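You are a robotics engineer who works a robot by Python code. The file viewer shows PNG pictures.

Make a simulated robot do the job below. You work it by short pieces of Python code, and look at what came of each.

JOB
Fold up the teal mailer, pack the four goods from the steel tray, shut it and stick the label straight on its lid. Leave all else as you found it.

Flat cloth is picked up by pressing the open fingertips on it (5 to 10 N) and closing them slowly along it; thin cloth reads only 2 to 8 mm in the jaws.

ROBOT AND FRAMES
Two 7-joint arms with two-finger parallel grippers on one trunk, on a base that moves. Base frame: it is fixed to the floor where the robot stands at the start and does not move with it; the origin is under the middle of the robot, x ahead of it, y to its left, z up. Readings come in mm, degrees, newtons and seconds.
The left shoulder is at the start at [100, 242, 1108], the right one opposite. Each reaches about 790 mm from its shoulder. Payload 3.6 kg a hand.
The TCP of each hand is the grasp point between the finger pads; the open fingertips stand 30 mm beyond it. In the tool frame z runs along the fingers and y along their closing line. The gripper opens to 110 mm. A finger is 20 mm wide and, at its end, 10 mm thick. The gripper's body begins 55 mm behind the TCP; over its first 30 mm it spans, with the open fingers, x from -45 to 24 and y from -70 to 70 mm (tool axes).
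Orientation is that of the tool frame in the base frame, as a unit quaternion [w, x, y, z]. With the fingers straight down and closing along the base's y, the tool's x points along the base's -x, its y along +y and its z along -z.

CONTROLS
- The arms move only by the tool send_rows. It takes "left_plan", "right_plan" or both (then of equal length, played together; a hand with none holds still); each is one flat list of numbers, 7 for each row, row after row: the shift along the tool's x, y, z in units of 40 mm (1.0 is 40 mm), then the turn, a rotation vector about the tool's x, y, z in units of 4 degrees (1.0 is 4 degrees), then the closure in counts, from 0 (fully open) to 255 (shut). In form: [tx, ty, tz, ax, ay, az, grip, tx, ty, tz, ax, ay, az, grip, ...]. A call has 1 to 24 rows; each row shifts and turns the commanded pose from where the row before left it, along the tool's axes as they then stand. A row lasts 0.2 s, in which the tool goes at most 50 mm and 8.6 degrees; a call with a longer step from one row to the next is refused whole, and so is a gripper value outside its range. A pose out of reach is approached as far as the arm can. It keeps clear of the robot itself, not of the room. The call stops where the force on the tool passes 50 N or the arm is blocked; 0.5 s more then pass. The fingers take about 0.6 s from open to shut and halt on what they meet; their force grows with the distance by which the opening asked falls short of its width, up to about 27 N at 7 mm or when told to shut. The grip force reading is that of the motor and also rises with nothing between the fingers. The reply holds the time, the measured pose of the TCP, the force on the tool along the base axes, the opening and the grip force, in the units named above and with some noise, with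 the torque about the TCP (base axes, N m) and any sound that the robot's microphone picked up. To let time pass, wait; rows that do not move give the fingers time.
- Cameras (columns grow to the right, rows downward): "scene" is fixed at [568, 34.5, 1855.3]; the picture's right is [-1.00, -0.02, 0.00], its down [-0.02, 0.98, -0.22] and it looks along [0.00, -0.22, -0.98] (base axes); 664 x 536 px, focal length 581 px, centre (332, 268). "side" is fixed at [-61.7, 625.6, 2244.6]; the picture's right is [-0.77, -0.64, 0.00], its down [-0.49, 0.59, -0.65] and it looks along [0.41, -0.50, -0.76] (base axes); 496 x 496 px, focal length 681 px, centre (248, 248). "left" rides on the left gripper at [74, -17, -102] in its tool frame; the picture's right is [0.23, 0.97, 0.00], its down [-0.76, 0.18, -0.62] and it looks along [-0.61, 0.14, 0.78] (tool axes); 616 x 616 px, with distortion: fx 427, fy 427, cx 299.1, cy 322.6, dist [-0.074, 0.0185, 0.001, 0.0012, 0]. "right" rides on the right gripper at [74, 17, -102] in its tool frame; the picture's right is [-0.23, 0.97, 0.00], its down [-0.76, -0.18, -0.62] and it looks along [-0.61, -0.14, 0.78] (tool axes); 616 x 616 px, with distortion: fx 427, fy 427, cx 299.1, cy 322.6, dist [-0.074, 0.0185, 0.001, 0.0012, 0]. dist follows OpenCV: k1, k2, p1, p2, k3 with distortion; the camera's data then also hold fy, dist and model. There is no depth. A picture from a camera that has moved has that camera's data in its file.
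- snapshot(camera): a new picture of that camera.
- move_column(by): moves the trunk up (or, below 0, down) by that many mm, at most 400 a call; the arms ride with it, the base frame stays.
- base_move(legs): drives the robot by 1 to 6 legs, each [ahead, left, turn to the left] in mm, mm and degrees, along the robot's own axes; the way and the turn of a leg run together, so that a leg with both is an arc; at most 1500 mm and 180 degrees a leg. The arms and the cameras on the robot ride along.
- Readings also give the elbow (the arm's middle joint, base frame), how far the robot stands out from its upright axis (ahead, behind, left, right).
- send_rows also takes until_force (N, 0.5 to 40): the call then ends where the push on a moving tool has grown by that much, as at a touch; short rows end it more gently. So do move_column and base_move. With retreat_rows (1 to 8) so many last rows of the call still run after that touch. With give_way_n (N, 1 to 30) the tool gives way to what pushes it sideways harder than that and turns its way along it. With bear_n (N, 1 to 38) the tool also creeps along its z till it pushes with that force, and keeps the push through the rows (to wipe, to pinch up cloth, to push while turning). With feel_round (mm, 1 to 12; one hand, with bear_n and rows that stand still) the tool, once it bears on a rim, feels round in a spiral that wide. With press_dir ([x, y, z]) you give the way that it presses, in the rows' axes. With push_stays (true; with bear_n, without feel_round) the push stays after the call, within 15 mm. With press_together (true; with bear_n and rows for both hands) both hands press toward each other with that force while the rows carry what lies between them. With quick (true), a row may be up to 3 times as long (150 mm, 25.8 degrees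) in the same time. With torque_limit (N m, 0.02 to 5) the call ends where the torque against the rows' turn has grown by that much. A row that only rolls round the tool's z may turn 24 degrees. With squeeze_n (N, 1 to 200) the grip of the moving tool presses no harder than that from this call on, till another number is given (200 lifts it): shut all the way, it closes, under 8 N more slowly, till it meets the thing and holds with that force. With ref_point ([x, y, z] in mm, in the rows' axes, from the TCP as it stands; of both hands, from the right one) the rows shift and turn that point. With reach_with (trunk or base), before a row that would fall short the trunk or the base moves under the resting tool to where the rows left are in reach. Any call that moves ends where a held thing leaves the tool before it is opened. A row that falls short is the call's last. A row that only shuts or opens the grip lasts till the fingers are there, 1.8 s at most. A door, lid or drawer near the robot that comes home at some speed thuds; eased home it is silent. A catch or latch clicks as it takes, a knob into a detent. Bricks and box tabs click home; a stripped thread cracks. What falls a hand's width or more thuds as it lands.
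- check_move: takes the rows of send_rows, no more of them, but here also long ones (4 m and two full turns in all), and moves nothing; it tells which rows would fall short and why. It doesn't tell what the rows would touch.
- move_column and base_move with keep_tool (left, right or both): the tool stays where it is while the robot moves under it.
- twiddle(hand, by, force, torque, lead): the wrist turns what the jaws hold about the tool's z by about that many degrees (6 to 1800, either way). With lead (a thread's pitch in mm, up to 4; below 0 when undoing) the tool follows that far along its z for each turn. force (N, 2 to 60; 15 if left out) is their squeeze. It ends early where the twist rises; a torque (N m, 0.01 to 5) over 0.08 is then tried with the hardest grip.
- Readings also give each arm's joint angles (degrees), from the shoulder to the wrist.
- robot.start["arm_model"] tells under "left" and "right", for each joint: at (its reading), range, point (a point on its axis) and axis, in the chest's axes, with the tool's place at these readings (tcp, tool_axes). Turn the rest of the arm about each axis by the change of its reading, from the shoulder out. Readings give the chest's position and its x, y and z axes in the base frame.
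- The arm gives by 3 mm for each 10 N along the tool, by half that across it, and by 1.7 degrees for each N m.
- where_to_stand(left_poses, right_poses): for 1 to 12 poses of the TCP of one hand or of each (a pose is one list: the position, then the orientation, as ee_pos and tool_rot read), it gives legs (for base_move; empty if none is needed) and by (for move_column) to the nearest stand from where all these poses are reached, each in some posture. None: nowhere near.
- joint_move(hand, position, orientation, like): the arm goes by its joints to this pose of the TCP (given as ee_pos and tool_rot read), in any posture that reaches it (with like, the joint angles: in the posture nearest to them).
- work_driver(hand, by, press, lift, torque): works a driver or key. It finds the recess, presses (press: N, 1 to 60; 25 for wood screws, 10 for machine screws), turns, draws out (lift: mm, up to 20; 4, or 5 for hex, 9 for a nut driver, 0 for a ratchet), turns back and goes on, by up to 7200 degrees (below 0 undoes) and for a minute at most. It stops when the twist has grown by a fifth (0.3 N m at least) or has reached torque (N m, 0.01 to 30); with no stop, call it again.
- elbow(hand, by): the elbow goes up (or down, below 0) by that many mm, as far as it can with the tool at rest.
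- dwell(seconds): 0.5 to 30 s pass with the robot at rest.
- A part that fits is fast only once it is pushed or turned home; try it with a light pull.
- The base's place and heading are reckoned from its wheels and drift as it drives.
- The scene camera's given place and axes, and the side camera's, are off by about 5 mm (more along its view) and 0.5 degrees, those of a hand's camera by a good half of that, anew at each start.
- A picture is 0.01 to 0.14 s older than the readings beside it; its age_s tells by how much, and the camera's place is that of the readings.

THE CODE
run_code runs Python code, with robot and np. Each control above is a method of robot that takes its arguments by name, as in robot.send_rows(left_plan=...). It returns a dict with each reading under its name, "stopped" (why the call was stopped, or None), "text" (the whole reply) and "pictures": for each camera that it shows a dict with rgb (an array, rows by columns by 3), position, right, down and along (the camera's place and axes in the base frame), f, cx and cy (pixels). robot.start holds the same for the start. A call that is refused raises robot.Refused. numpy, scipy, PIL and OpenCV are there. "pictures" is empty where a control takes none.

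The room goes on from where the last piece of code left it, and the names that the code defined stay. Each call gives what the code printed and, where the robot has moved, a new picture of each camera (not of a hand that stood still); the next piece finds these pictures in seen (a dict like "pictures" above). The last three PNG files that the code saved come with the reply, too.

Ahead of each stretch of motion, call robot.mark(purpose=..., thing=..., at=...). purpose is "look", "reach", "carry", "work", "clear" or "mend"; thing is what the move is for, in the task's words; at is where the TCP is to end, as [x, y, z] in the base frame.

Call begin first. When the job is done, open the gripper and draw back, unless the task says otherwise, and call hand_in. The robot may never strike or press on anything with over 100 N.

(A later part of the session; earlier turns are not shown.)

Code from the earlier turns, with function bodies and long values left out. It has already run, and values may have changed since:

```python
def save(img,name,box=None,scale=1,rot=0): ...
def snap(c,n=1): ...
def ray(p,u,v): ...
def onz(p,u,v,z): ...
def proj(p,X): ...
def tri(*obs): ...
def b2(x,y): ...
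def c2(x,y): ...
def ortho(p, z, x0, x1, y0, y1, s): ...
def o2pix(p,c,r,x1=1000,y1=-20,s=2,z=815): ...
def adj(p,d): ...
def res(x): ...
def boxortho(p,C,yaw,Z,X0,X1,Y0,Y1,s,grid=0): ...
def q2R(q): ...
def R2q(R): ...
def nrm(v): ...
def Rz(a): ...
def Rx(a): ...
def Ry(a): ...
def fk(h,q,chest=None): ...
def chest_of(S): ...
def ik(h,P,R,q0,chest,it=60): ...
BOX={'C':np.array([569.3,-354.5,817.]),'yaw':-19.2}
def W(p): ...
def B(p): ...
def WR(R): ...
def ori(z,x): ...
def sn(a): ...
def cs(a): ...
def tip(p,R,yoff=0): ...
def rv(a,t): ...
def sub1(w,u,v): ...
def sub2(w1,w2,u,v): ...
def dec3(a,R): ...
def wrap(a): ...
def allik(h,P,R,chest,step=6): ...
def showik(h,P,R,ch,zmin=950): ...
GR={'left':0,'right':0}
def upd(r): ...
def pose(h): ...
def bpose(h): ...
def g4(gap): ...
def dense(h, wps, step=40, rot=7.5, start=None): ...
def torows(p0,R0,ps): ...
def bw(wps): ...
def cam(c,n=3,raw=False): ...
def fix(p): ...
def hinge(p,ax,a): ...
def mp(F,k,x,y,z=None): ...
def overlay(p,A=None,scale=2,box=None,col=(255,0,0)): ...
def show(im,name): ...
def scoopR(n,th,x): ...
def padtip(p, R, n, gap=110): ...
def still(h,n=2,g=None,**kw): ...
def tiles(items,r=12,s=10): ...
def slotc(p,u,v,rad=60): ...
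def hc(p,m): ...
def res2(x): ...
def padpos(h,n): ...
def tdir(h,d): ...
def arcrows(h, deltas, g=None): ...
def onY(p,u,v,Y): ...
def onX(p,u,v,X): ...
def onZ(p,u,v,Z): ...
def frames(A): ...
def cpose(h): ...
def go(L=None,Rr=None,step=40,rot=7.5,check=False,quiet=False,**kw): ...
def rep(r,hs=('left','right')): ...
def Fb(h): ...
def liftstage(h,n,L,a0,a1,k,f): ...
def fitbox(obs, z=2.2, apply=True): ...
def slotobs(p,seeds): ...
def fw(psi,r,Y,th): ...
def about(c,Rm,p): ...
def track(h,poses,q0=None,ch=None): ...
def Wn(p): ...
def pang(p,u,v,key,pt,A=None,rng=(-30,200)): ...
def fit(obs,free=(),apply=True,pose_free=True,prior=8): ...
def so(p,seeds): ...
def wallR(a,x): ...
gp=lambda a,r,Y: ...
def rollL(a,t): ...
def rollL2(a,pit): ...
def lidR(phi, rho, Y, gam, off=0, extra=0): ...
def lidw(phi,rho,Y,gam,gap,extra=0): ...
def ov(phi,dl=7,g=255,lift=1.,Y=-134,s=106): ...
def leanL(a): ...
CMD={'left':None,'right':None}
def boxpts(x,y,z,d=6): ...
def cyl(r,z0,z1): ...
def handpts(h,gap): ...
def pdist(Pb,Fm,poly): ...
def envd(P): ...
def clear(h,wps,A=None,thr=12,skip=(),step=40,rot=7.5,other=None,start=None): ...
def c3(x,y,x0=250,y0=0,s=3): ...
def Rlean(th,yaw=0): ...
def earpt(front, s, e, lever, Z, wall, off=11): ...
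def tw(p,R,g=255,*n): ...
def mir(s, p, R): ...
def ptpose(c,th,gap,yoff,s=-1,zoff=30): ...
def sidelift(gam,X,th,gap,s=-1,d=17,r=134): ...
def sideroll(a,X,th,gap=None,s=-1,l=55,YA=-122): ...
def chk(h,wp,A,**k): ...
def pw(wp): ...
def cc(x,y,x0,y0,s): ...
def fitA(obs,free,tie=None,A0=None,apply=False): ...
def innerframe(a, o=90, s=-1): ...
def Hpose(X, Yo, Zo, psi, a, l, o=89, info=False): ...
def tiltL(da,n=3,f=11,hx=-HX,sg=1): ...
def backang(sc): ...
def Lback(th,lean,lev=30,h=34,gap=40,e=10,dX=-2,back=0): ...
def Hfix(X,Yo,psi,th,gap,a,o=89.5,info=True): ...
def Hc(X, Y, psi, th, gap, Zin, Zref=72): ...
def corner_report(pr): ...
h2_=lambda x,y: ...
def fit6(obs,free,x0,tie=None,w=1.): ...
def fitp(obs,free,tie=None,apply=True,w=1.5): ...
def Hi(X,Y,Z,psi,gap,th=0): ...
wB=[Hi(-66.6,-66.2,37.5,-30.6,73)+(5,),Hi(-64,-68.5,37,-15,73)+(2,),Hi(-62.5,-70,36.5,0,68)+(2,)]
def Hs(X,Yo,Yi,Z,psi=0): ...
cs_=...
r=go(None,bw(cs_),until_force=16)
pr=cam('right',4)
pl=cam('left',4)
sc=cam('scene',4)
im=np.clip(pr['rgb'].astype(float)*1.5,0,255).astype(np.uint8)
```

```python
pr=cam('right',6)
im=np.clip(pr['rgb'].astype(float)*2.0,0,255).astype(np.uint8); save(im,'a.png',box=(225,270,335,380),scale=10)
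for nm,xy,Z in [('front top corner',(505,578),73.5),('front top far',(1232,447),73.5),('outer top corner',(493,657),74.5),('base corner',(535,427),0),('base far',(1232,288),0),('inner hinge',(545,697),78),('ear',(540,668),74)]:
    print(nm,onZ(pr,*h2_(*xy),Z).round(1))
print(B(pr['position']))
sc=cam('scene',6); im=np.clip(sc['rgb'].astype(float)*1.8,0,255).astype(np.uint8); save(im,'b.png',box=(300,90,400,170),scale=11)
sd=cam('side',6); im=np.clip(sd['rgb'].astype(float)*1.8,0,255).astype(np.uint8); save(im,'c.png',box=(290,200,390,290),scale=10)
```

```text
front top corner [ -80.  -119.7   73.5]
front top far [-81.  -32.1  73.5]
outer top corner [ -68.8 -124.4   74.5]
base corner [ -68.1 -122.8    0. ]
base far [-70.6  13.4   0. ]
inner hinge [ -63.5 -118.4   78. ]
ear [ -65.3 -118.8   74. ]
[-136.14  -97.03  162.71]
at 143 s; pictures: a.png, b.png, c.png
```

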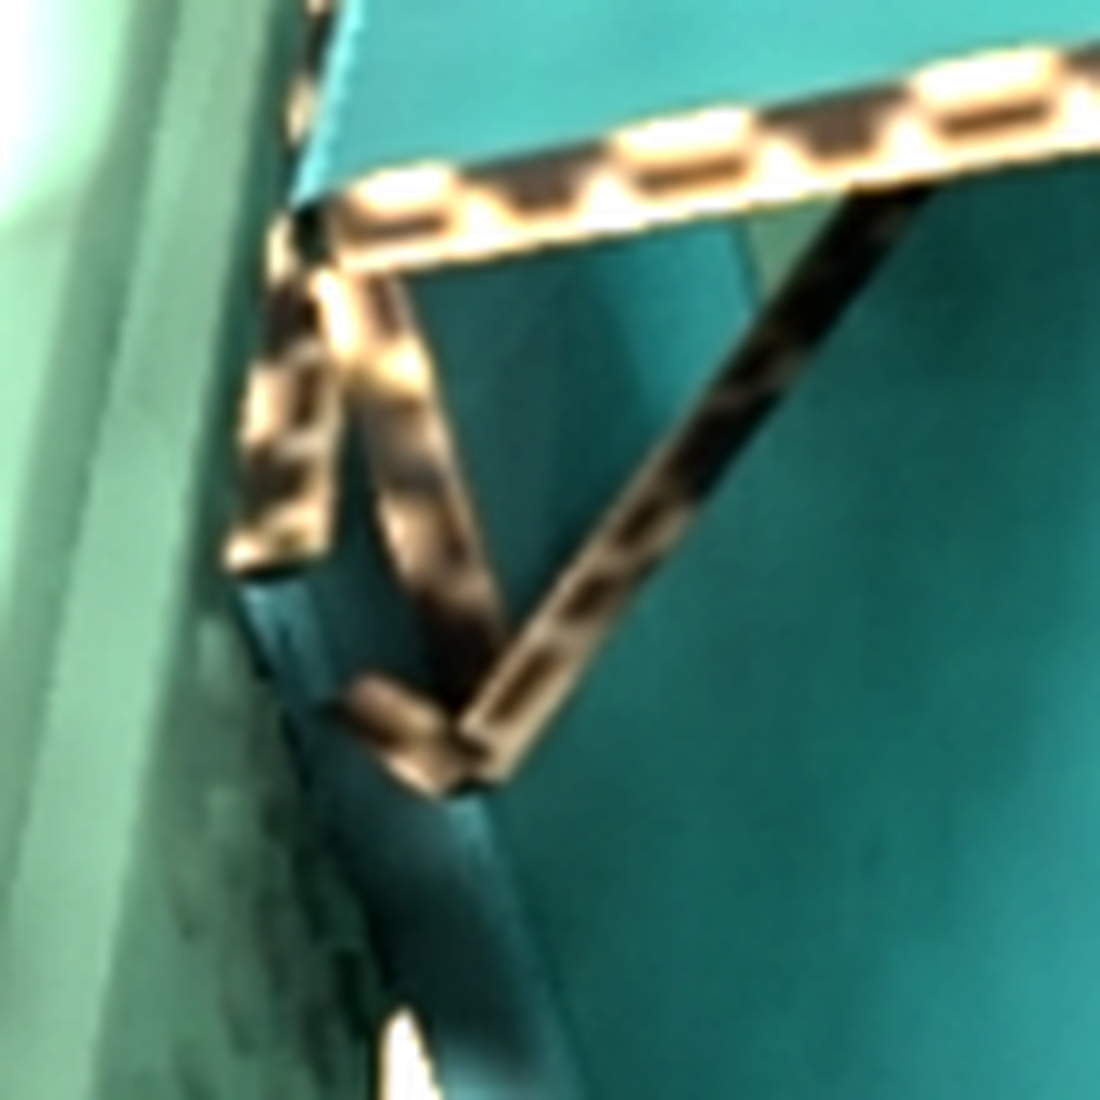

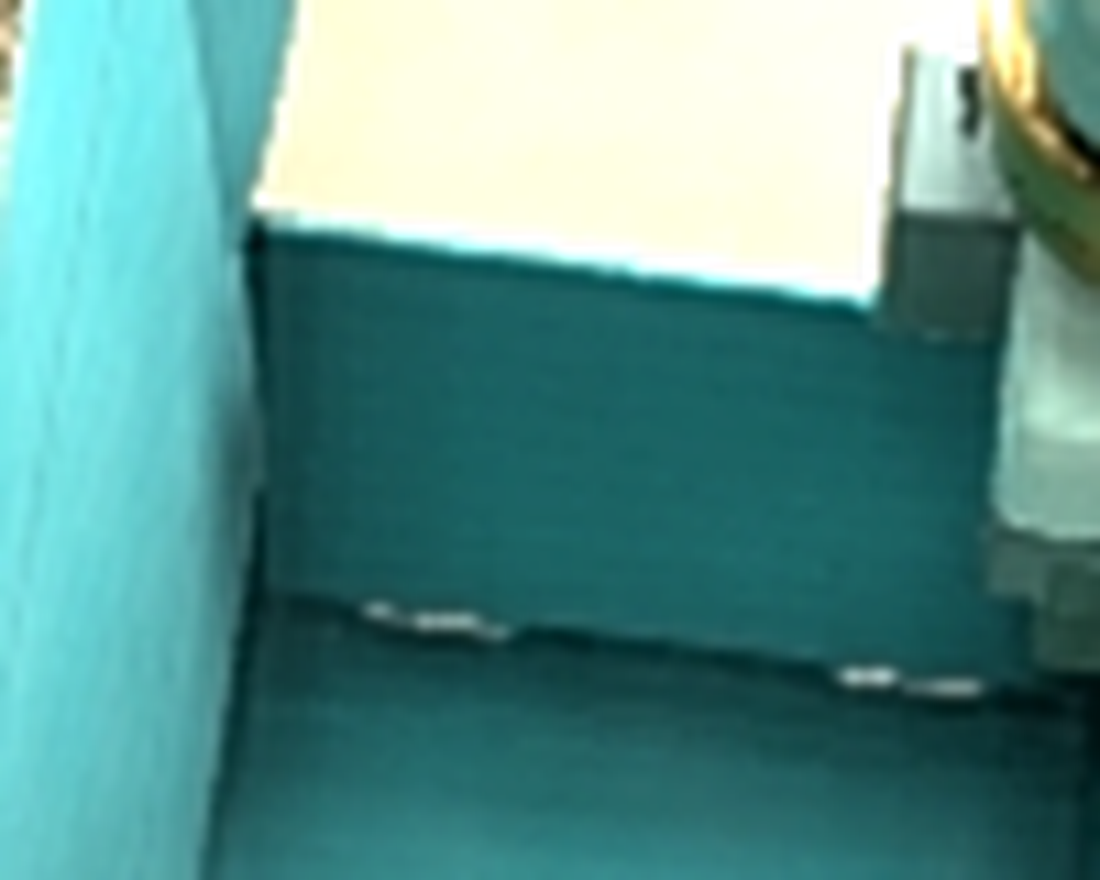

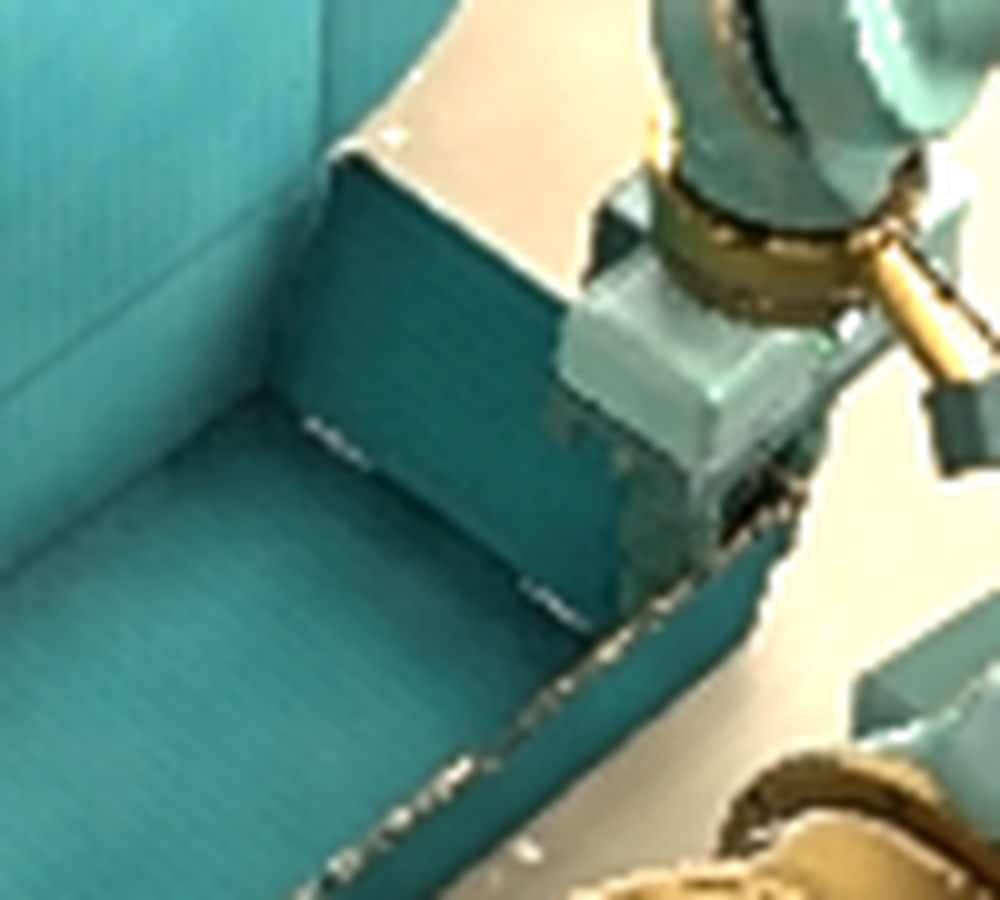

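```python
r=upd(robot.dwell(seconds=2)); rep(r)
pr=cam('right',6)
im=np.clip(pr['rgb'].astype(float)*2.0,0,255).astype(np.uint8); save(im,'a.png',box=(225,270,335,380),scale=10)
```

```text
t 145.0 stopped: None
left Btcp [ 88.2 174.   50.1] tip [ 86.9 148.6  34.2] z [-0.04 -0.85 -0.53] x [ 0.02 -0.53  0.85] F [-0.7  1.8  5.7] M [-0.02  0.1  -0.02] gap 2.2 27.0 q [  67   52  -92   80  -48   54 -111]
right Btcp [ -59.2 -107.8   60.5] tip [ -59.4 -108.    30.5] z [-0.01 -0.01 -1.  ] x [-1.   -0.03  0.01] F [-0.7 -5.2  4.3] M [ 0.07 -0.04 -0.36] gap 27.7 9.8 q [  68   32  -86  115   98 -110  110]
  > stops so far: 1, the hardest at 54 N
at 145 s; pictures: scene, side, a.png
```

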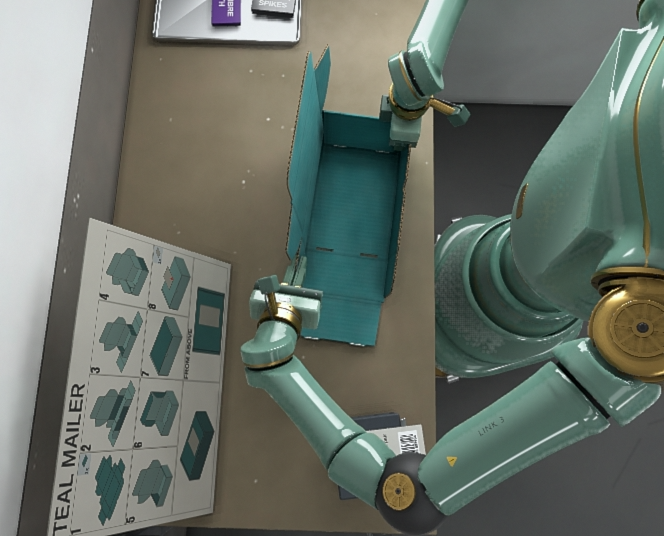

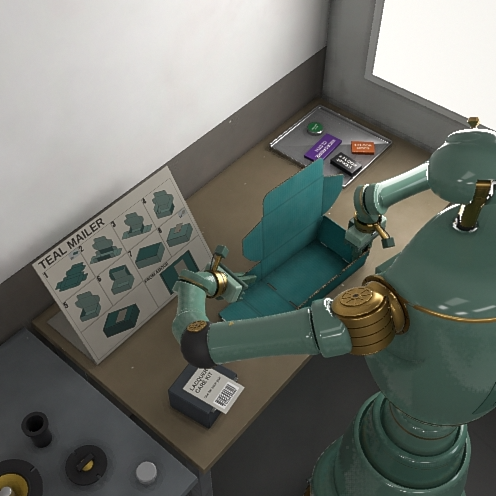

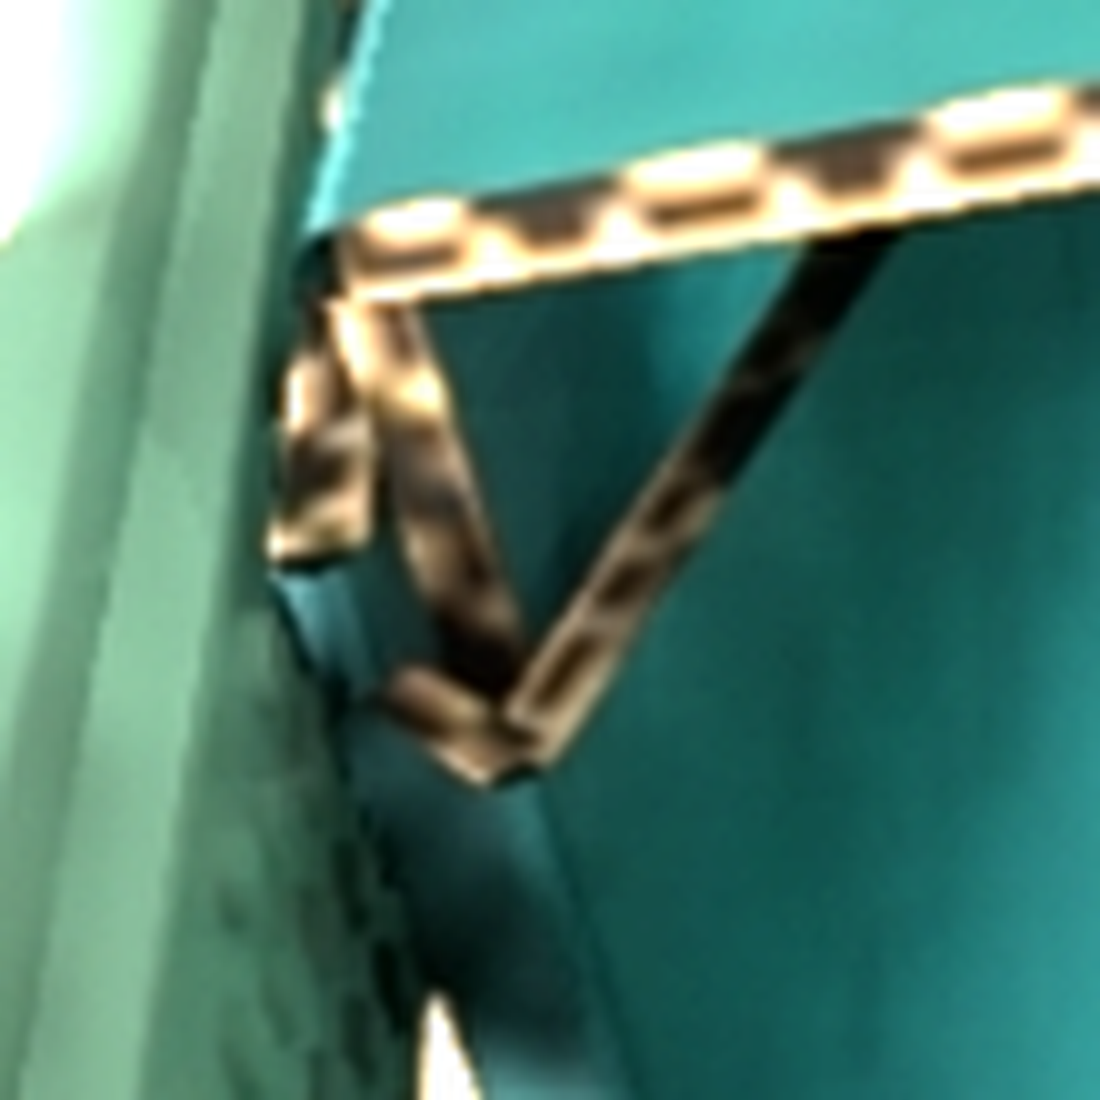

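```python
CMD['right']=None; GR['right']=g4(24.5)
r=go(None,bw([Hs(-59.3,-123.5,-101,30.5,1.5)[:2]+(g4(18),2),Hs(-59.3,-123.5,-103,30.5,1.5)[:2]+(g4(14),6)])); rep(r,('left',))
pr=cam('right',6)
im=np.clip(pr['rgb'].astype(float)*2.0,0,255).astype(np.uint8); save(im,'a.png',box=(225,270,335,380),scale=10)
```

```text
t 147.2 stopped: None
right Btcp [ -62.7 -110.4   59.4] tip [ -62.7 -110.4   29.4] z [ 0.  0. -1.] x [-1.   -0.03  0.  ] F [-1.5 -3.4  3.2] M [-0.01 -0.   -0.09] gap 15.5 6.8 q [  68   33  -86  116   98 -109  109]
  > stops so far: 1, the hardest at 54 N
t 147.2 stopped: None
left Btcp [ 88.7 176.1  48.8] tip [ 87.6 150.6  32.9] z [-0.04 -0.85 -0.53] x [ 0.02 -0.53  0.85] F [0.7 2.8 6.2] M [0.17 0.06 0.02] gap 2.2 26.9 q [  67   52  -92   80  -48   54 -111]
  > stops so far: 1, the hardest at 54 N
at 147 s; pictures: scene, right, side, a.png
```

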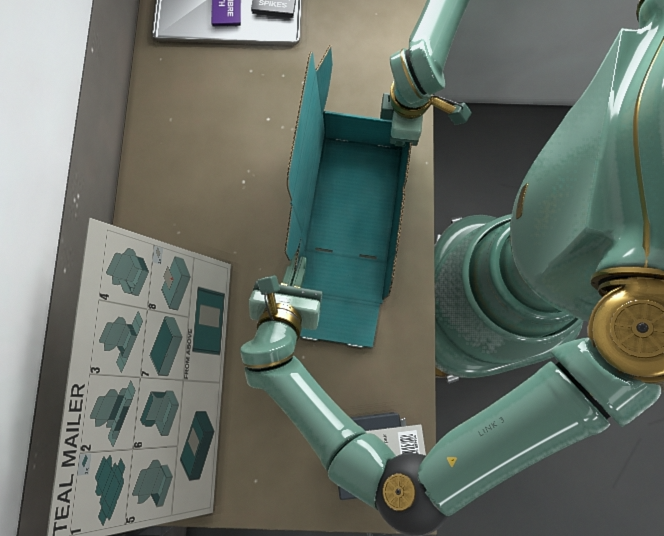

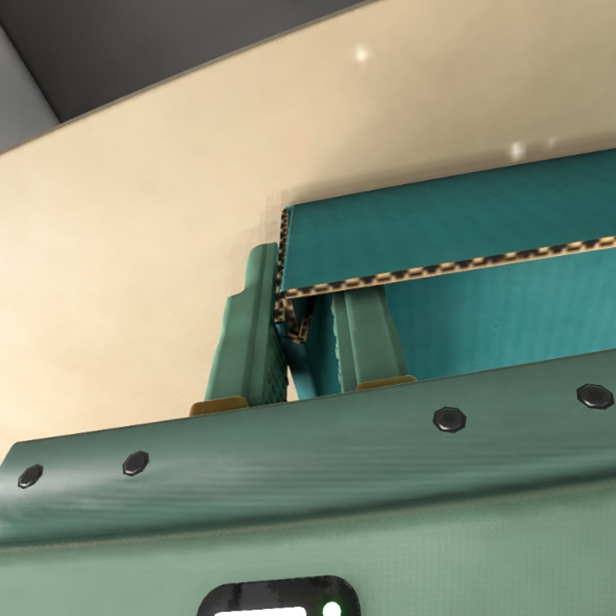

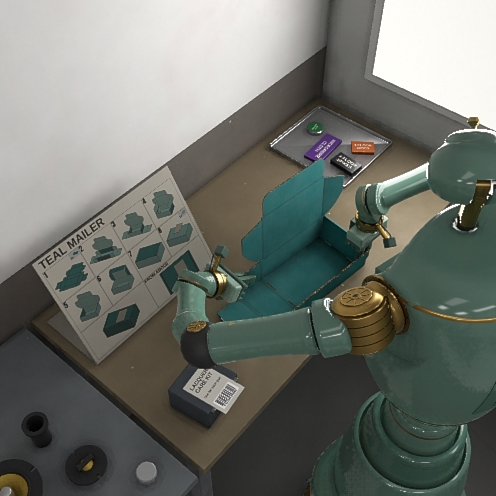

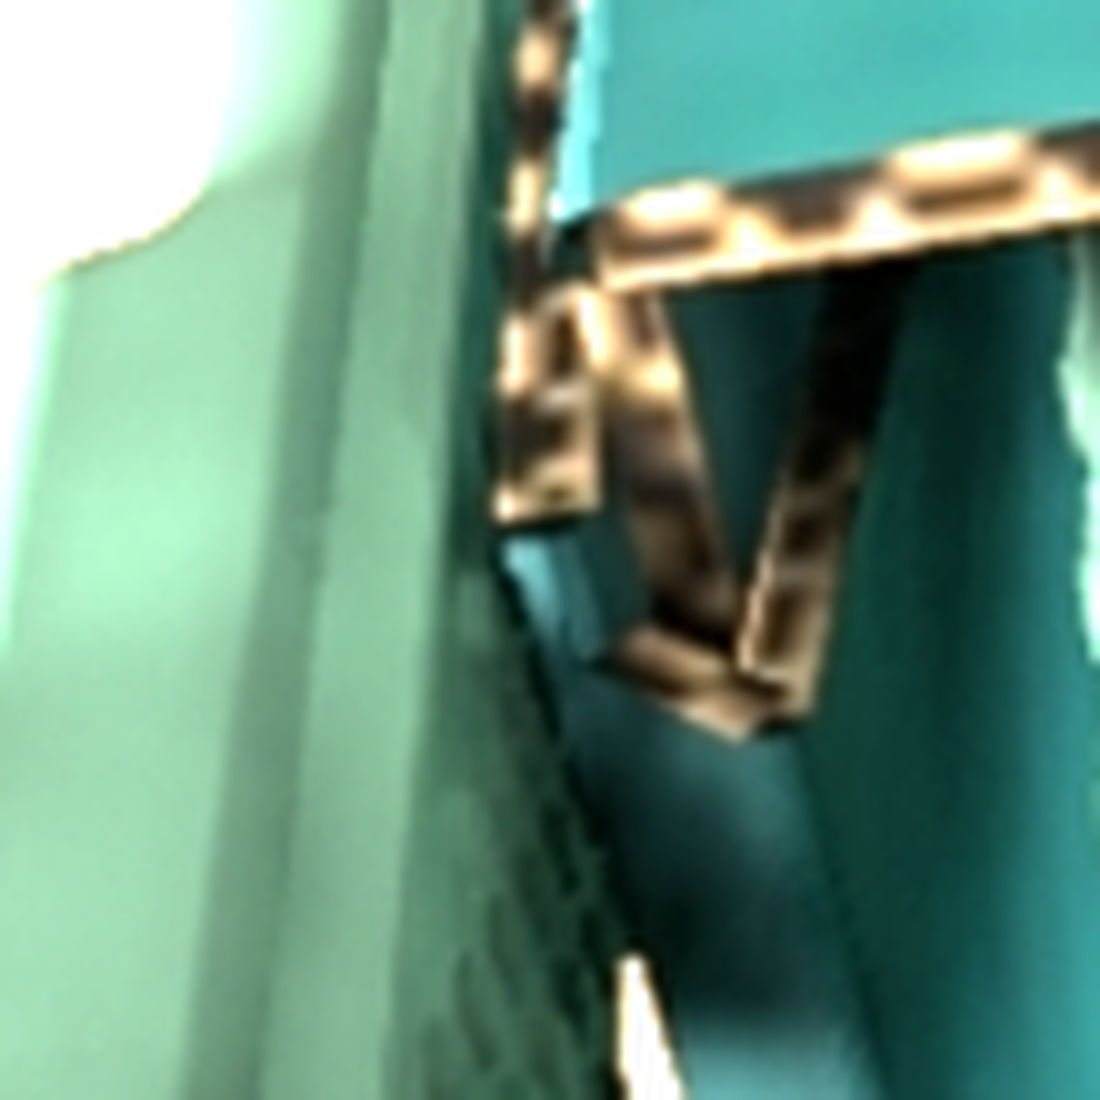

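```python
pc,Rc=cpose('right'); pc=B(pc); Rc=Rz(-BOX['yaw'])@Rc
r=go(None,bw([(pc+[0,-2,0],Rc,g4(10),1),(pc+[0,-3.5,0],Rc,255,1),(pc+[0,-3.5,0],Rc,255,4)])); rep(r,('left',))
pr=cam('right',6); sc=cam('scene',5); pl=cam('left',4)
im=np.clip(pr['rgb'].astype(float)*2.0,0,255).astype(np.uint8); save(im,'a.png',box=(235,270,345,380),scale=10)
im=np.clip(sc['rgb'].astype(float)*1.8,0,255).astype(np.uint8); save(im,'b.png',box=(300,90,420,170),scale=9)
im=np.clip(pl['rgb'].astype(float)*2,0,255).astype(np.uint8); save(im,'c.png',box=(420,0,616,100),scale=6)
```

```text
t 148.8 stopped: None
right Btcp [ -59.9 -114.5   59.1] tip [ -59.9 -114.6   29.1] z [ 0. -0. -1.] x [-1.   -0.02 -0.  ] F [ 1.5 -0.7 -1.2] M [-0.1  -0.09 -0.34] gap 8.2 26.7 q [  68   33  -86  116   98 -109  109]
  > stops so far: 1, the hardest at 54 N
t 148.8 stopped: None
left Btcp [ 88.8 176.   48.7] tip [ 87.6 150.5  32.8] z [-0.04 -0.85 -0.53] x [ 0.02 -0.53  0.85] F [0.1 2.8 6.9] M [-0.01 -0.    0.03] gap 2.2 26.5 q [  68   52  -92   80  -48   54 -111]
  > stops so far: 1, the hardest at 54 N
at 149 s; pictures: scene, right, side, a.png, b.png, c.png
```

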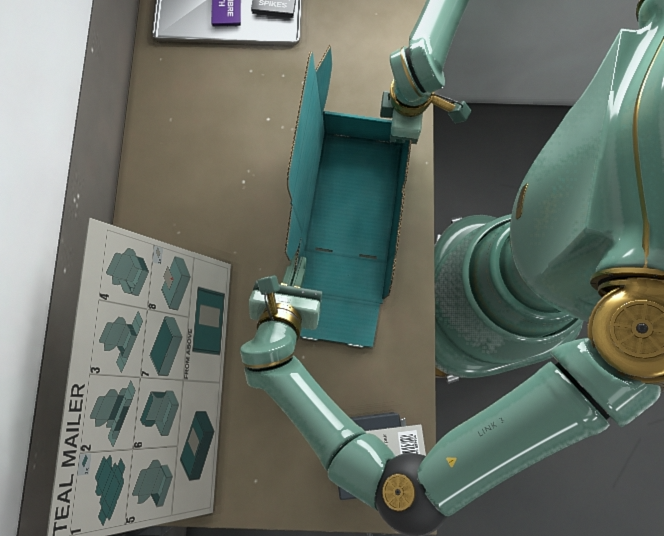

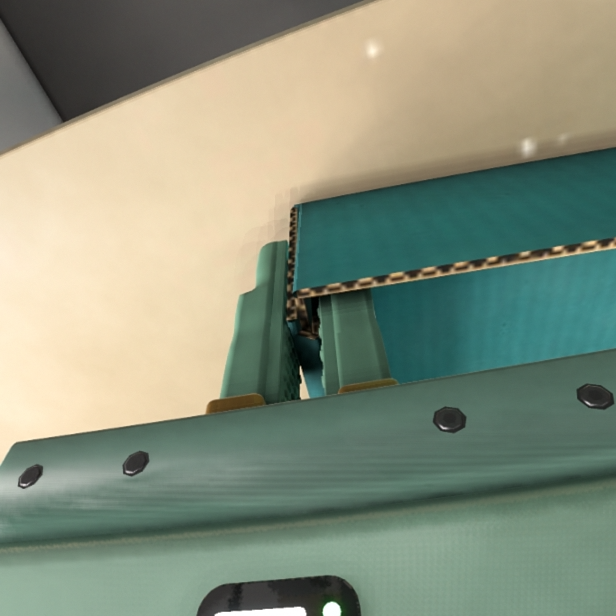

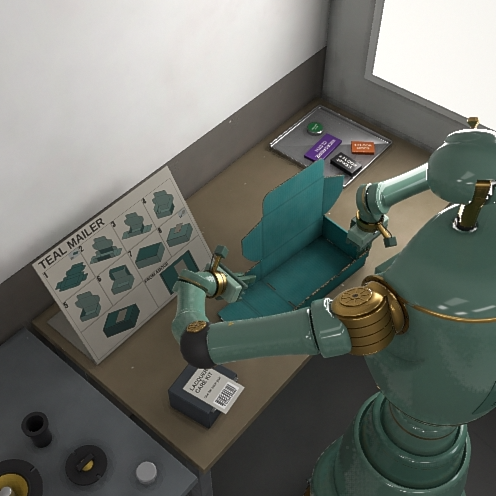

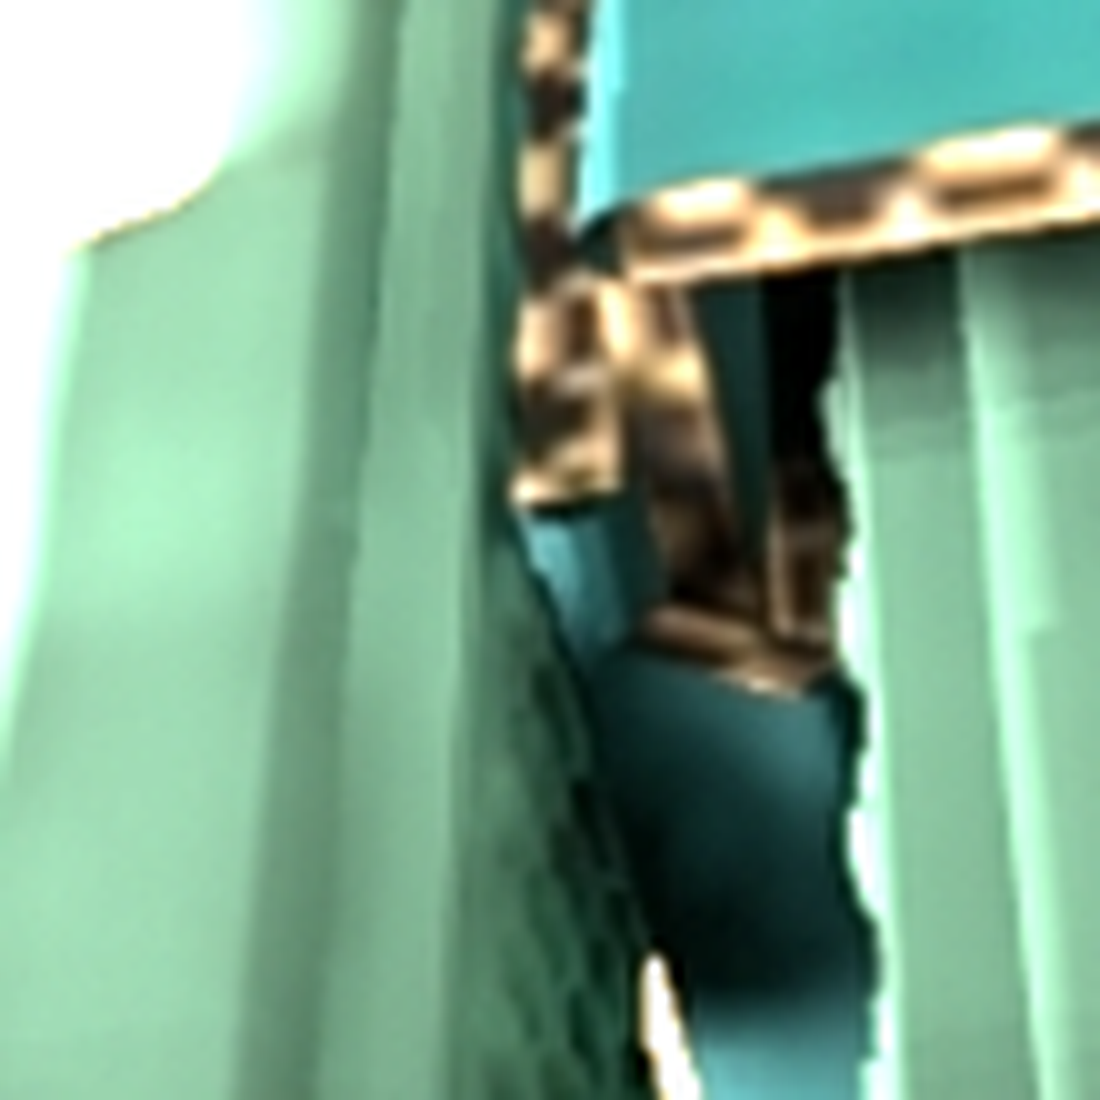

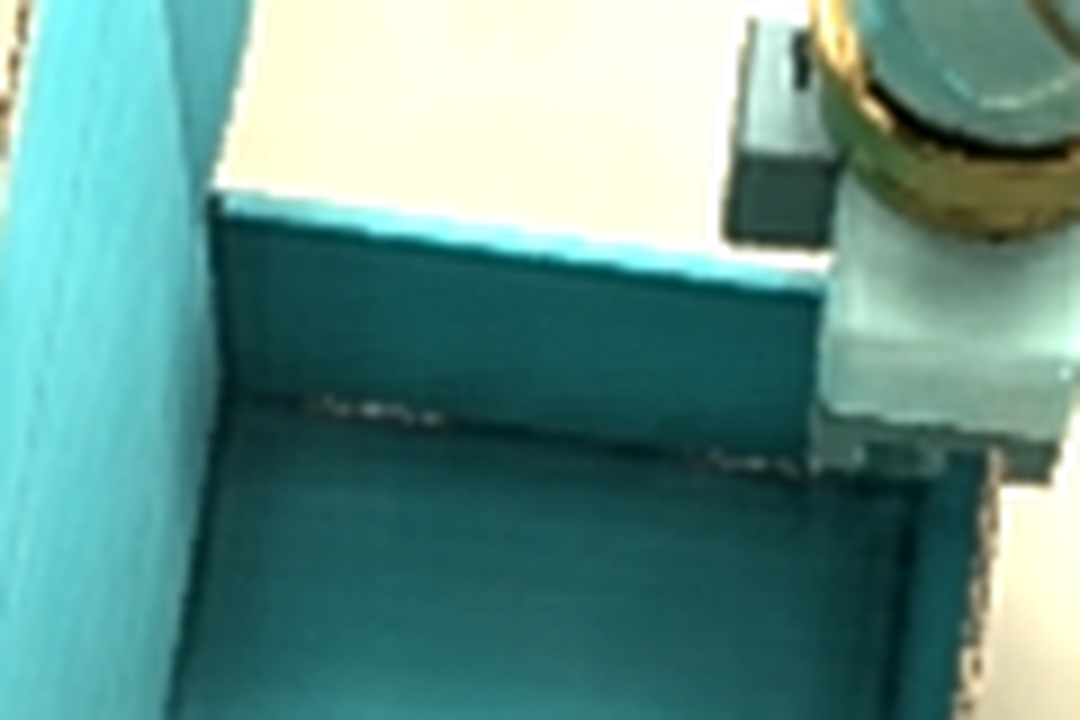

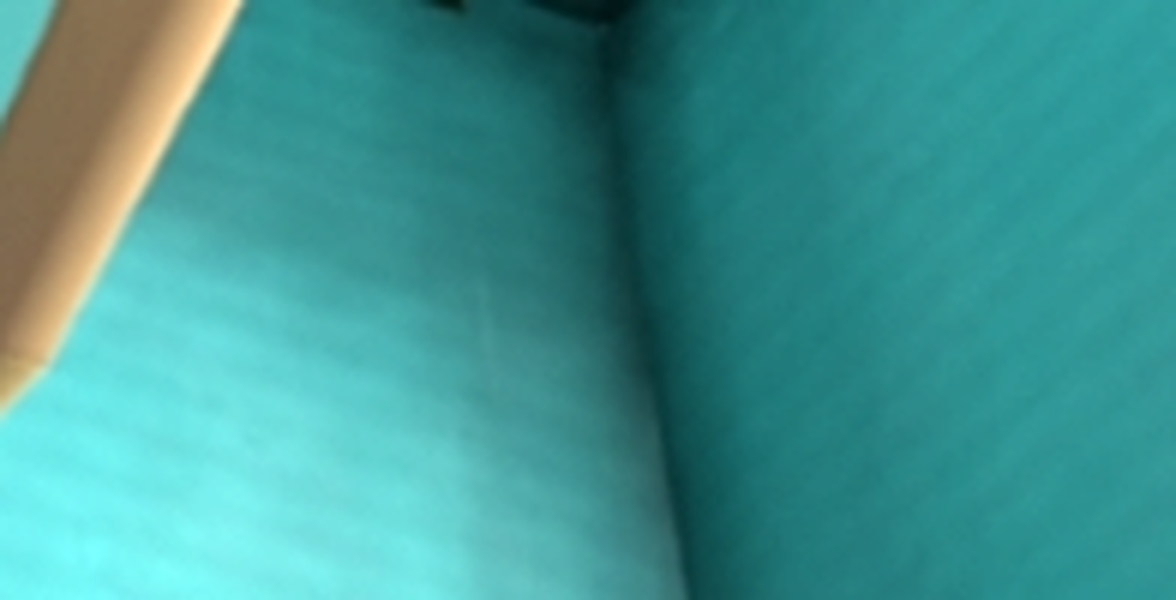

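```python
print(r['text']); print([k for k in r.keys()])
for nm,xy,Z in [('front top corner',(590,235),73.5),('outer top corner',(513,503),74.5),('outer top inner',(622,492),74.5),('spine a',(640,635),76),('spine b',(800,690),76),('inner top',(775,632),75)]:
    print(nm,onZ(pr,*cc(*xy,235,270,10),Z).round(1))
print('base',onZ(pr,296,205,0).round(1),onZ(pr,615,148,0).round(1),'top far',onZ(pr,615,239,73.5).round(1),B(pr['position']))
```

```text
clock: 148.8
left_ee_pos: [633.1, -179.4, 870.0]
left_tool_rot: [-0.377, -0.579, 0.655, -0.305]
left_force: [0.4, 2.8, 6.9]
left_mean force: [0.88, 2.65, 6.54]
left_still pressing with: 6
left_wrist_torque: [-0.01, 0.0, 0.03]
left_finger_gap: 2.2
left_finger_force: 26.5
left_joint angles: [67.5, 51.9, -92.4, 80.5, -48.3, 54.0, -111.0]
left_elbow: [462.6, 141.8, 1111.8]
right_ee_pos: [450.5, -449.8, 880.4]
right_tool_rot: [0.0, 0.049, 0.999, -0.002]
right_force: [1.4, -0.9, -1.2]
right_mean force: [0.54, -0.61, 0.35]
right_wrist_torque: [-0.11, -0.08, -0.34]
right_finger_gap: 8.2
right_finger_force: 26.7
right_joint angles: [67.6, 33.2, -86.1, 115.9, 97.7, -109.0, 109.1]
right_elbow: [318.6, -709.3, 1084.9]
right joints allow a turn about the tool's z of: [60.0, -280.0]
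trunk travel left (down, up): [-335.0, 428.0]
robot x, y, heading: [113.3, -258.6, -13.2]
stands out: [541.0, 304.0, 534.0, 449.0]
chest position: [155.0, -268.2, 1221.7]
chest axes: [[0.9662, -0.2294, -0.118], [0.231, 0.973, -0.0002], [0.1149, -0.0271, 0.993]]
stops so far: 1, the hardest at 54 N
['stopped', 'text', 'clock', 'left_ee_pos', 'left_tool_rot', 'left_force', 'left_mean force', 'left_still pressing with', 'left_wrist_torque', 'left_finger_gap', 'left_finger_force', 'left_joint angles', 'left_elbow', 'right_ee_pos', 'right_tool_rot', 'right_force', 'right_mean force', 'right_wrist_torque', 'right_finger_gap', 'right_finger_force', 'right_joint angles', 'right_elbow', "right joints allow a turn about the tool's z of", 'trunk travel left (down, up)', 'robot x, y, heading', 'stands out', 'chest position', 'chest axes', 'stops so far', 'pictures']
front top corner [ -79.6 -114.2   73.5]
outer top corner [ -72.6 -117.7   74.5]
outer top inner [ -72.4 -114.9   74.5]
spine a [ -69.  -115.2   76. ]
spine b [ -66.4 -111.5   76. ]
inner top [ -67.6 -111.9   75. ]
base [ -71.1 -116.2    0. ] [-71.1   4.6   0. ] top far [-80.2 -39.   73.5] [-137.43 -100.51  159.23]
at 149 s; pictures: none, as the robot has not moved
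```

```python
CMD['right']=None; GR['right']=255
robot.mark(purpose='work',thing='tabs of the right side wall',at=[float(v) for v in pose('right')[0]-[0,0,8]])
r=upd(robot.send_rows(right_plan=[0,0,0,0,0,0,255]*7,bear_n=28,squeeze_n=14)); rep(r); print(r.get('right_mean force'))
pr=cam('right',6); sc=cam('scene',5)
im=np.clip(pr['rgb'].astype(float)*2.0,0,255).astype(np.uint8); save(im,'a.png',box=(235,280,345,410),scale=9)
im=np.clip(sc['rgb'].astype(float)*1.8,0,255).astype(np.uint8); save(im,'b.png',box=(300,90,420,170),scale=9)
```

```text
t 150.6 stopped: None
left Btcp [ 88.5 175.9  48.7] tip [ 87.4 150.5  32.8] z [-0.04 -0.85 -0.53] x [ 0.02 -0.53  0.85] F [1.7 1.5 5.9] M [ 0.08 -0.    0.09] gap 2.2 27.0 q [  67   52  -92   80  -48   54 -111]
right Btcp [ -59.5 -113.5   50.4] tip [ -59.2 -113.5   20.4] z [ 0.01 -0.   -1.  ] x [-1.   -0.03 -0.01] F [ 2.1 -0.8 19.4] M [-0.18 -0.07 -0.21] gap 9.6 13.5 q [  66   33  -86  115   95 -108  108]
  > stops so far: 1, the hardest at 54 N
[0.89, -1.66, 18.24]
at 151 s; pictures: scene, right, side, a.png, b.png
```

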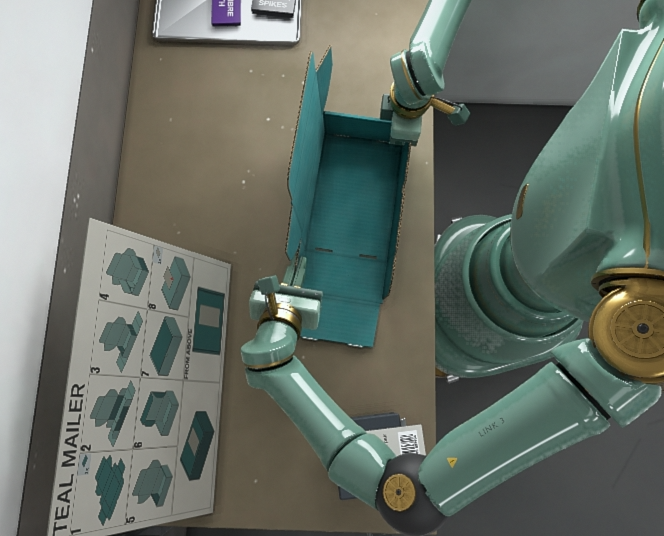

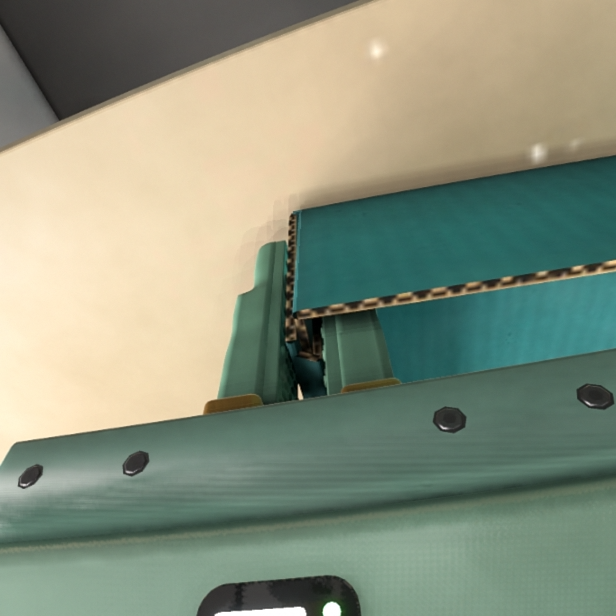

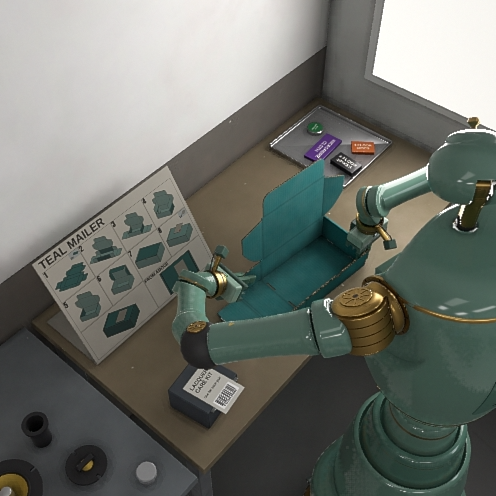

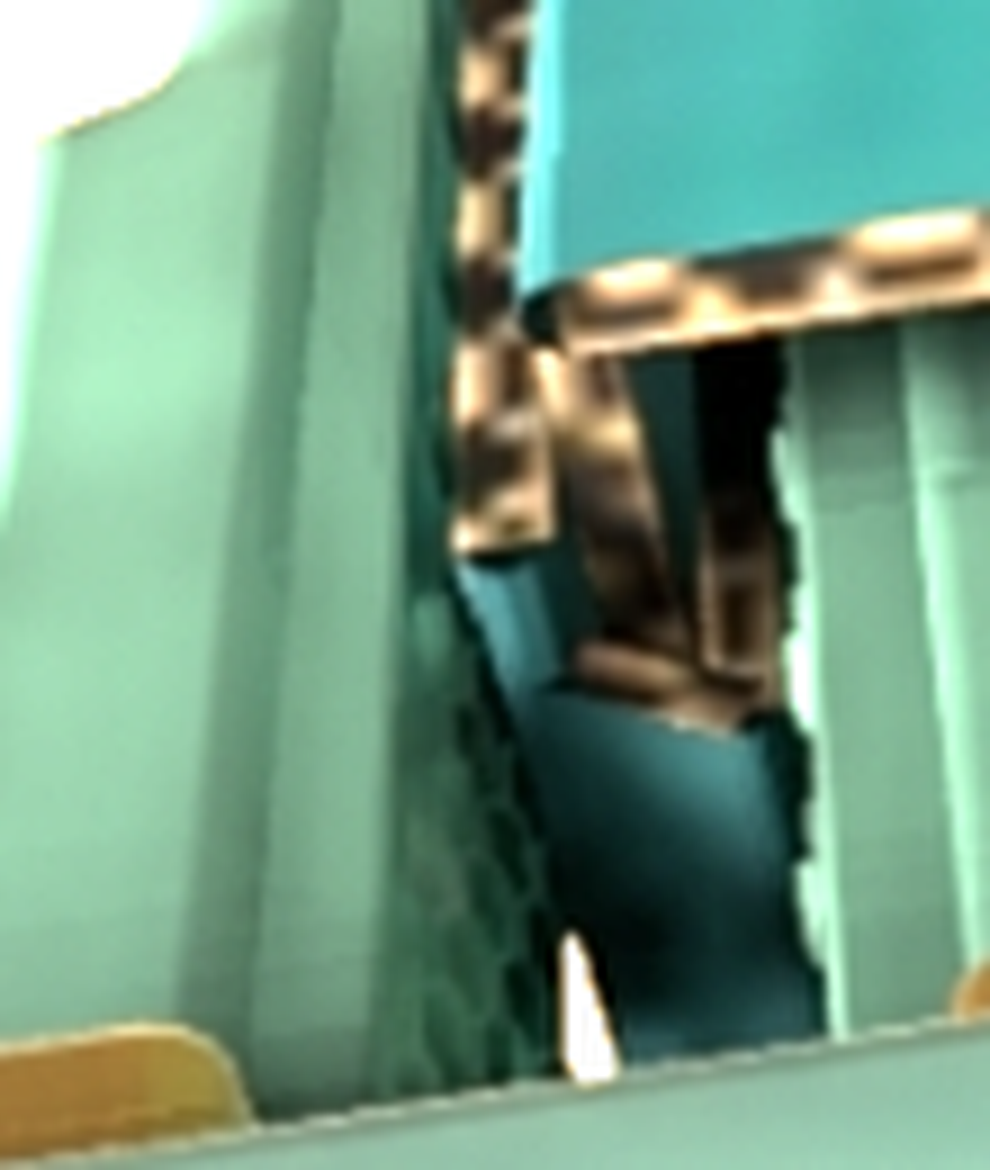

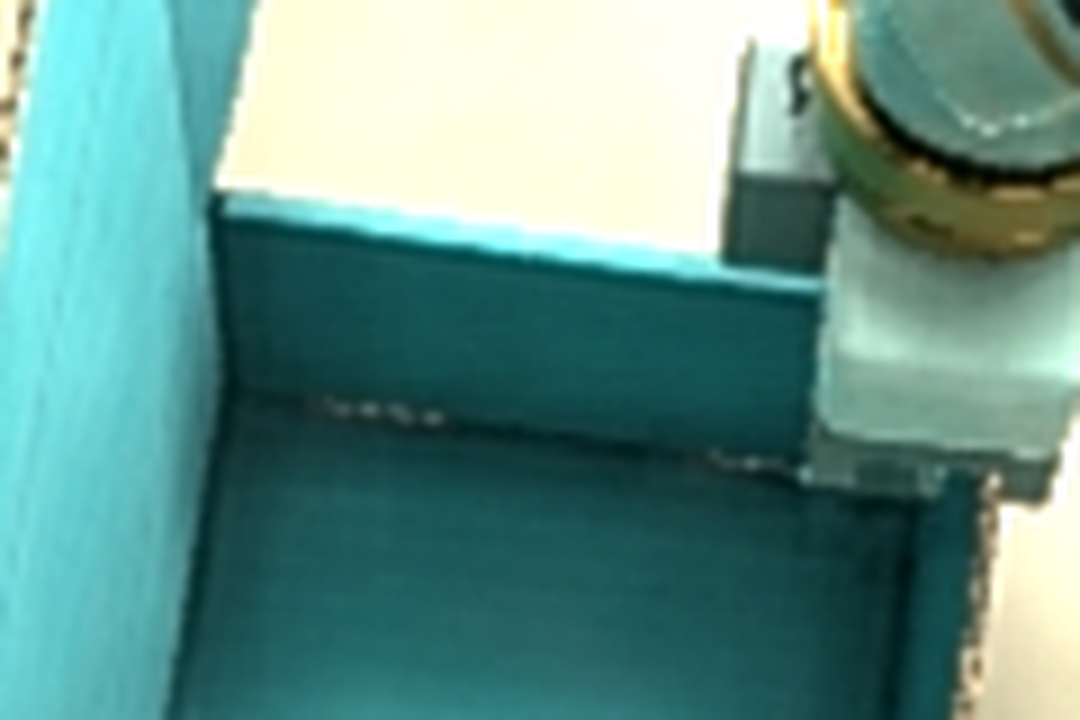

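```python
GR['right']=g4(15)
r=upd(robot.send_rows(right_plan=[0,0,0,0,0,0,int(GR['right'])]*3,squeeze_n=200)); rep(r)
pr=cam('right',6); sc=cam('scene',5)
im=np.clip(pr['rgb'].astype(float)*2.0,0,255).astype(np.uint8); save(im,'a.png',box=(235,280,345,410),scale=9)
im=np.clip(sc['rgb'].astype(float)*1.8,0,255).astype(np.uint8); save(im,'b.png',box=(300,90,420,170),scale=9)
```

```text
t 152.2 stopped: None
left Btcp [ 86.2 173.2  50.4] tip [ 84.8 147.8  34.5] z [-0.05 -0.85 -0.53] x [ 0.02 -0.53  0.85] F [-0.4  0.3  6. ] M [ 0.    0.06 -0.03] gap 2.2 26.8 q [  67   52  -92   80  -48   54 -111]
right Btcp [ -59.  -113.3   50.2] tip [ -58.7 -113.3   20.2] z [ 0.01  0.   -1.  ] x [-1.   -0.03 -0.01] F [0.9 3.  1.4] M [ 0.07 -0.03  0.  ] gap 15.1 0.4 q [  66   33  -86  115   95 -108  107]
  > stops so far: 1, the hardest at 54 N
at 152 s; pictures: scene, right, side, a.png, b.png
```

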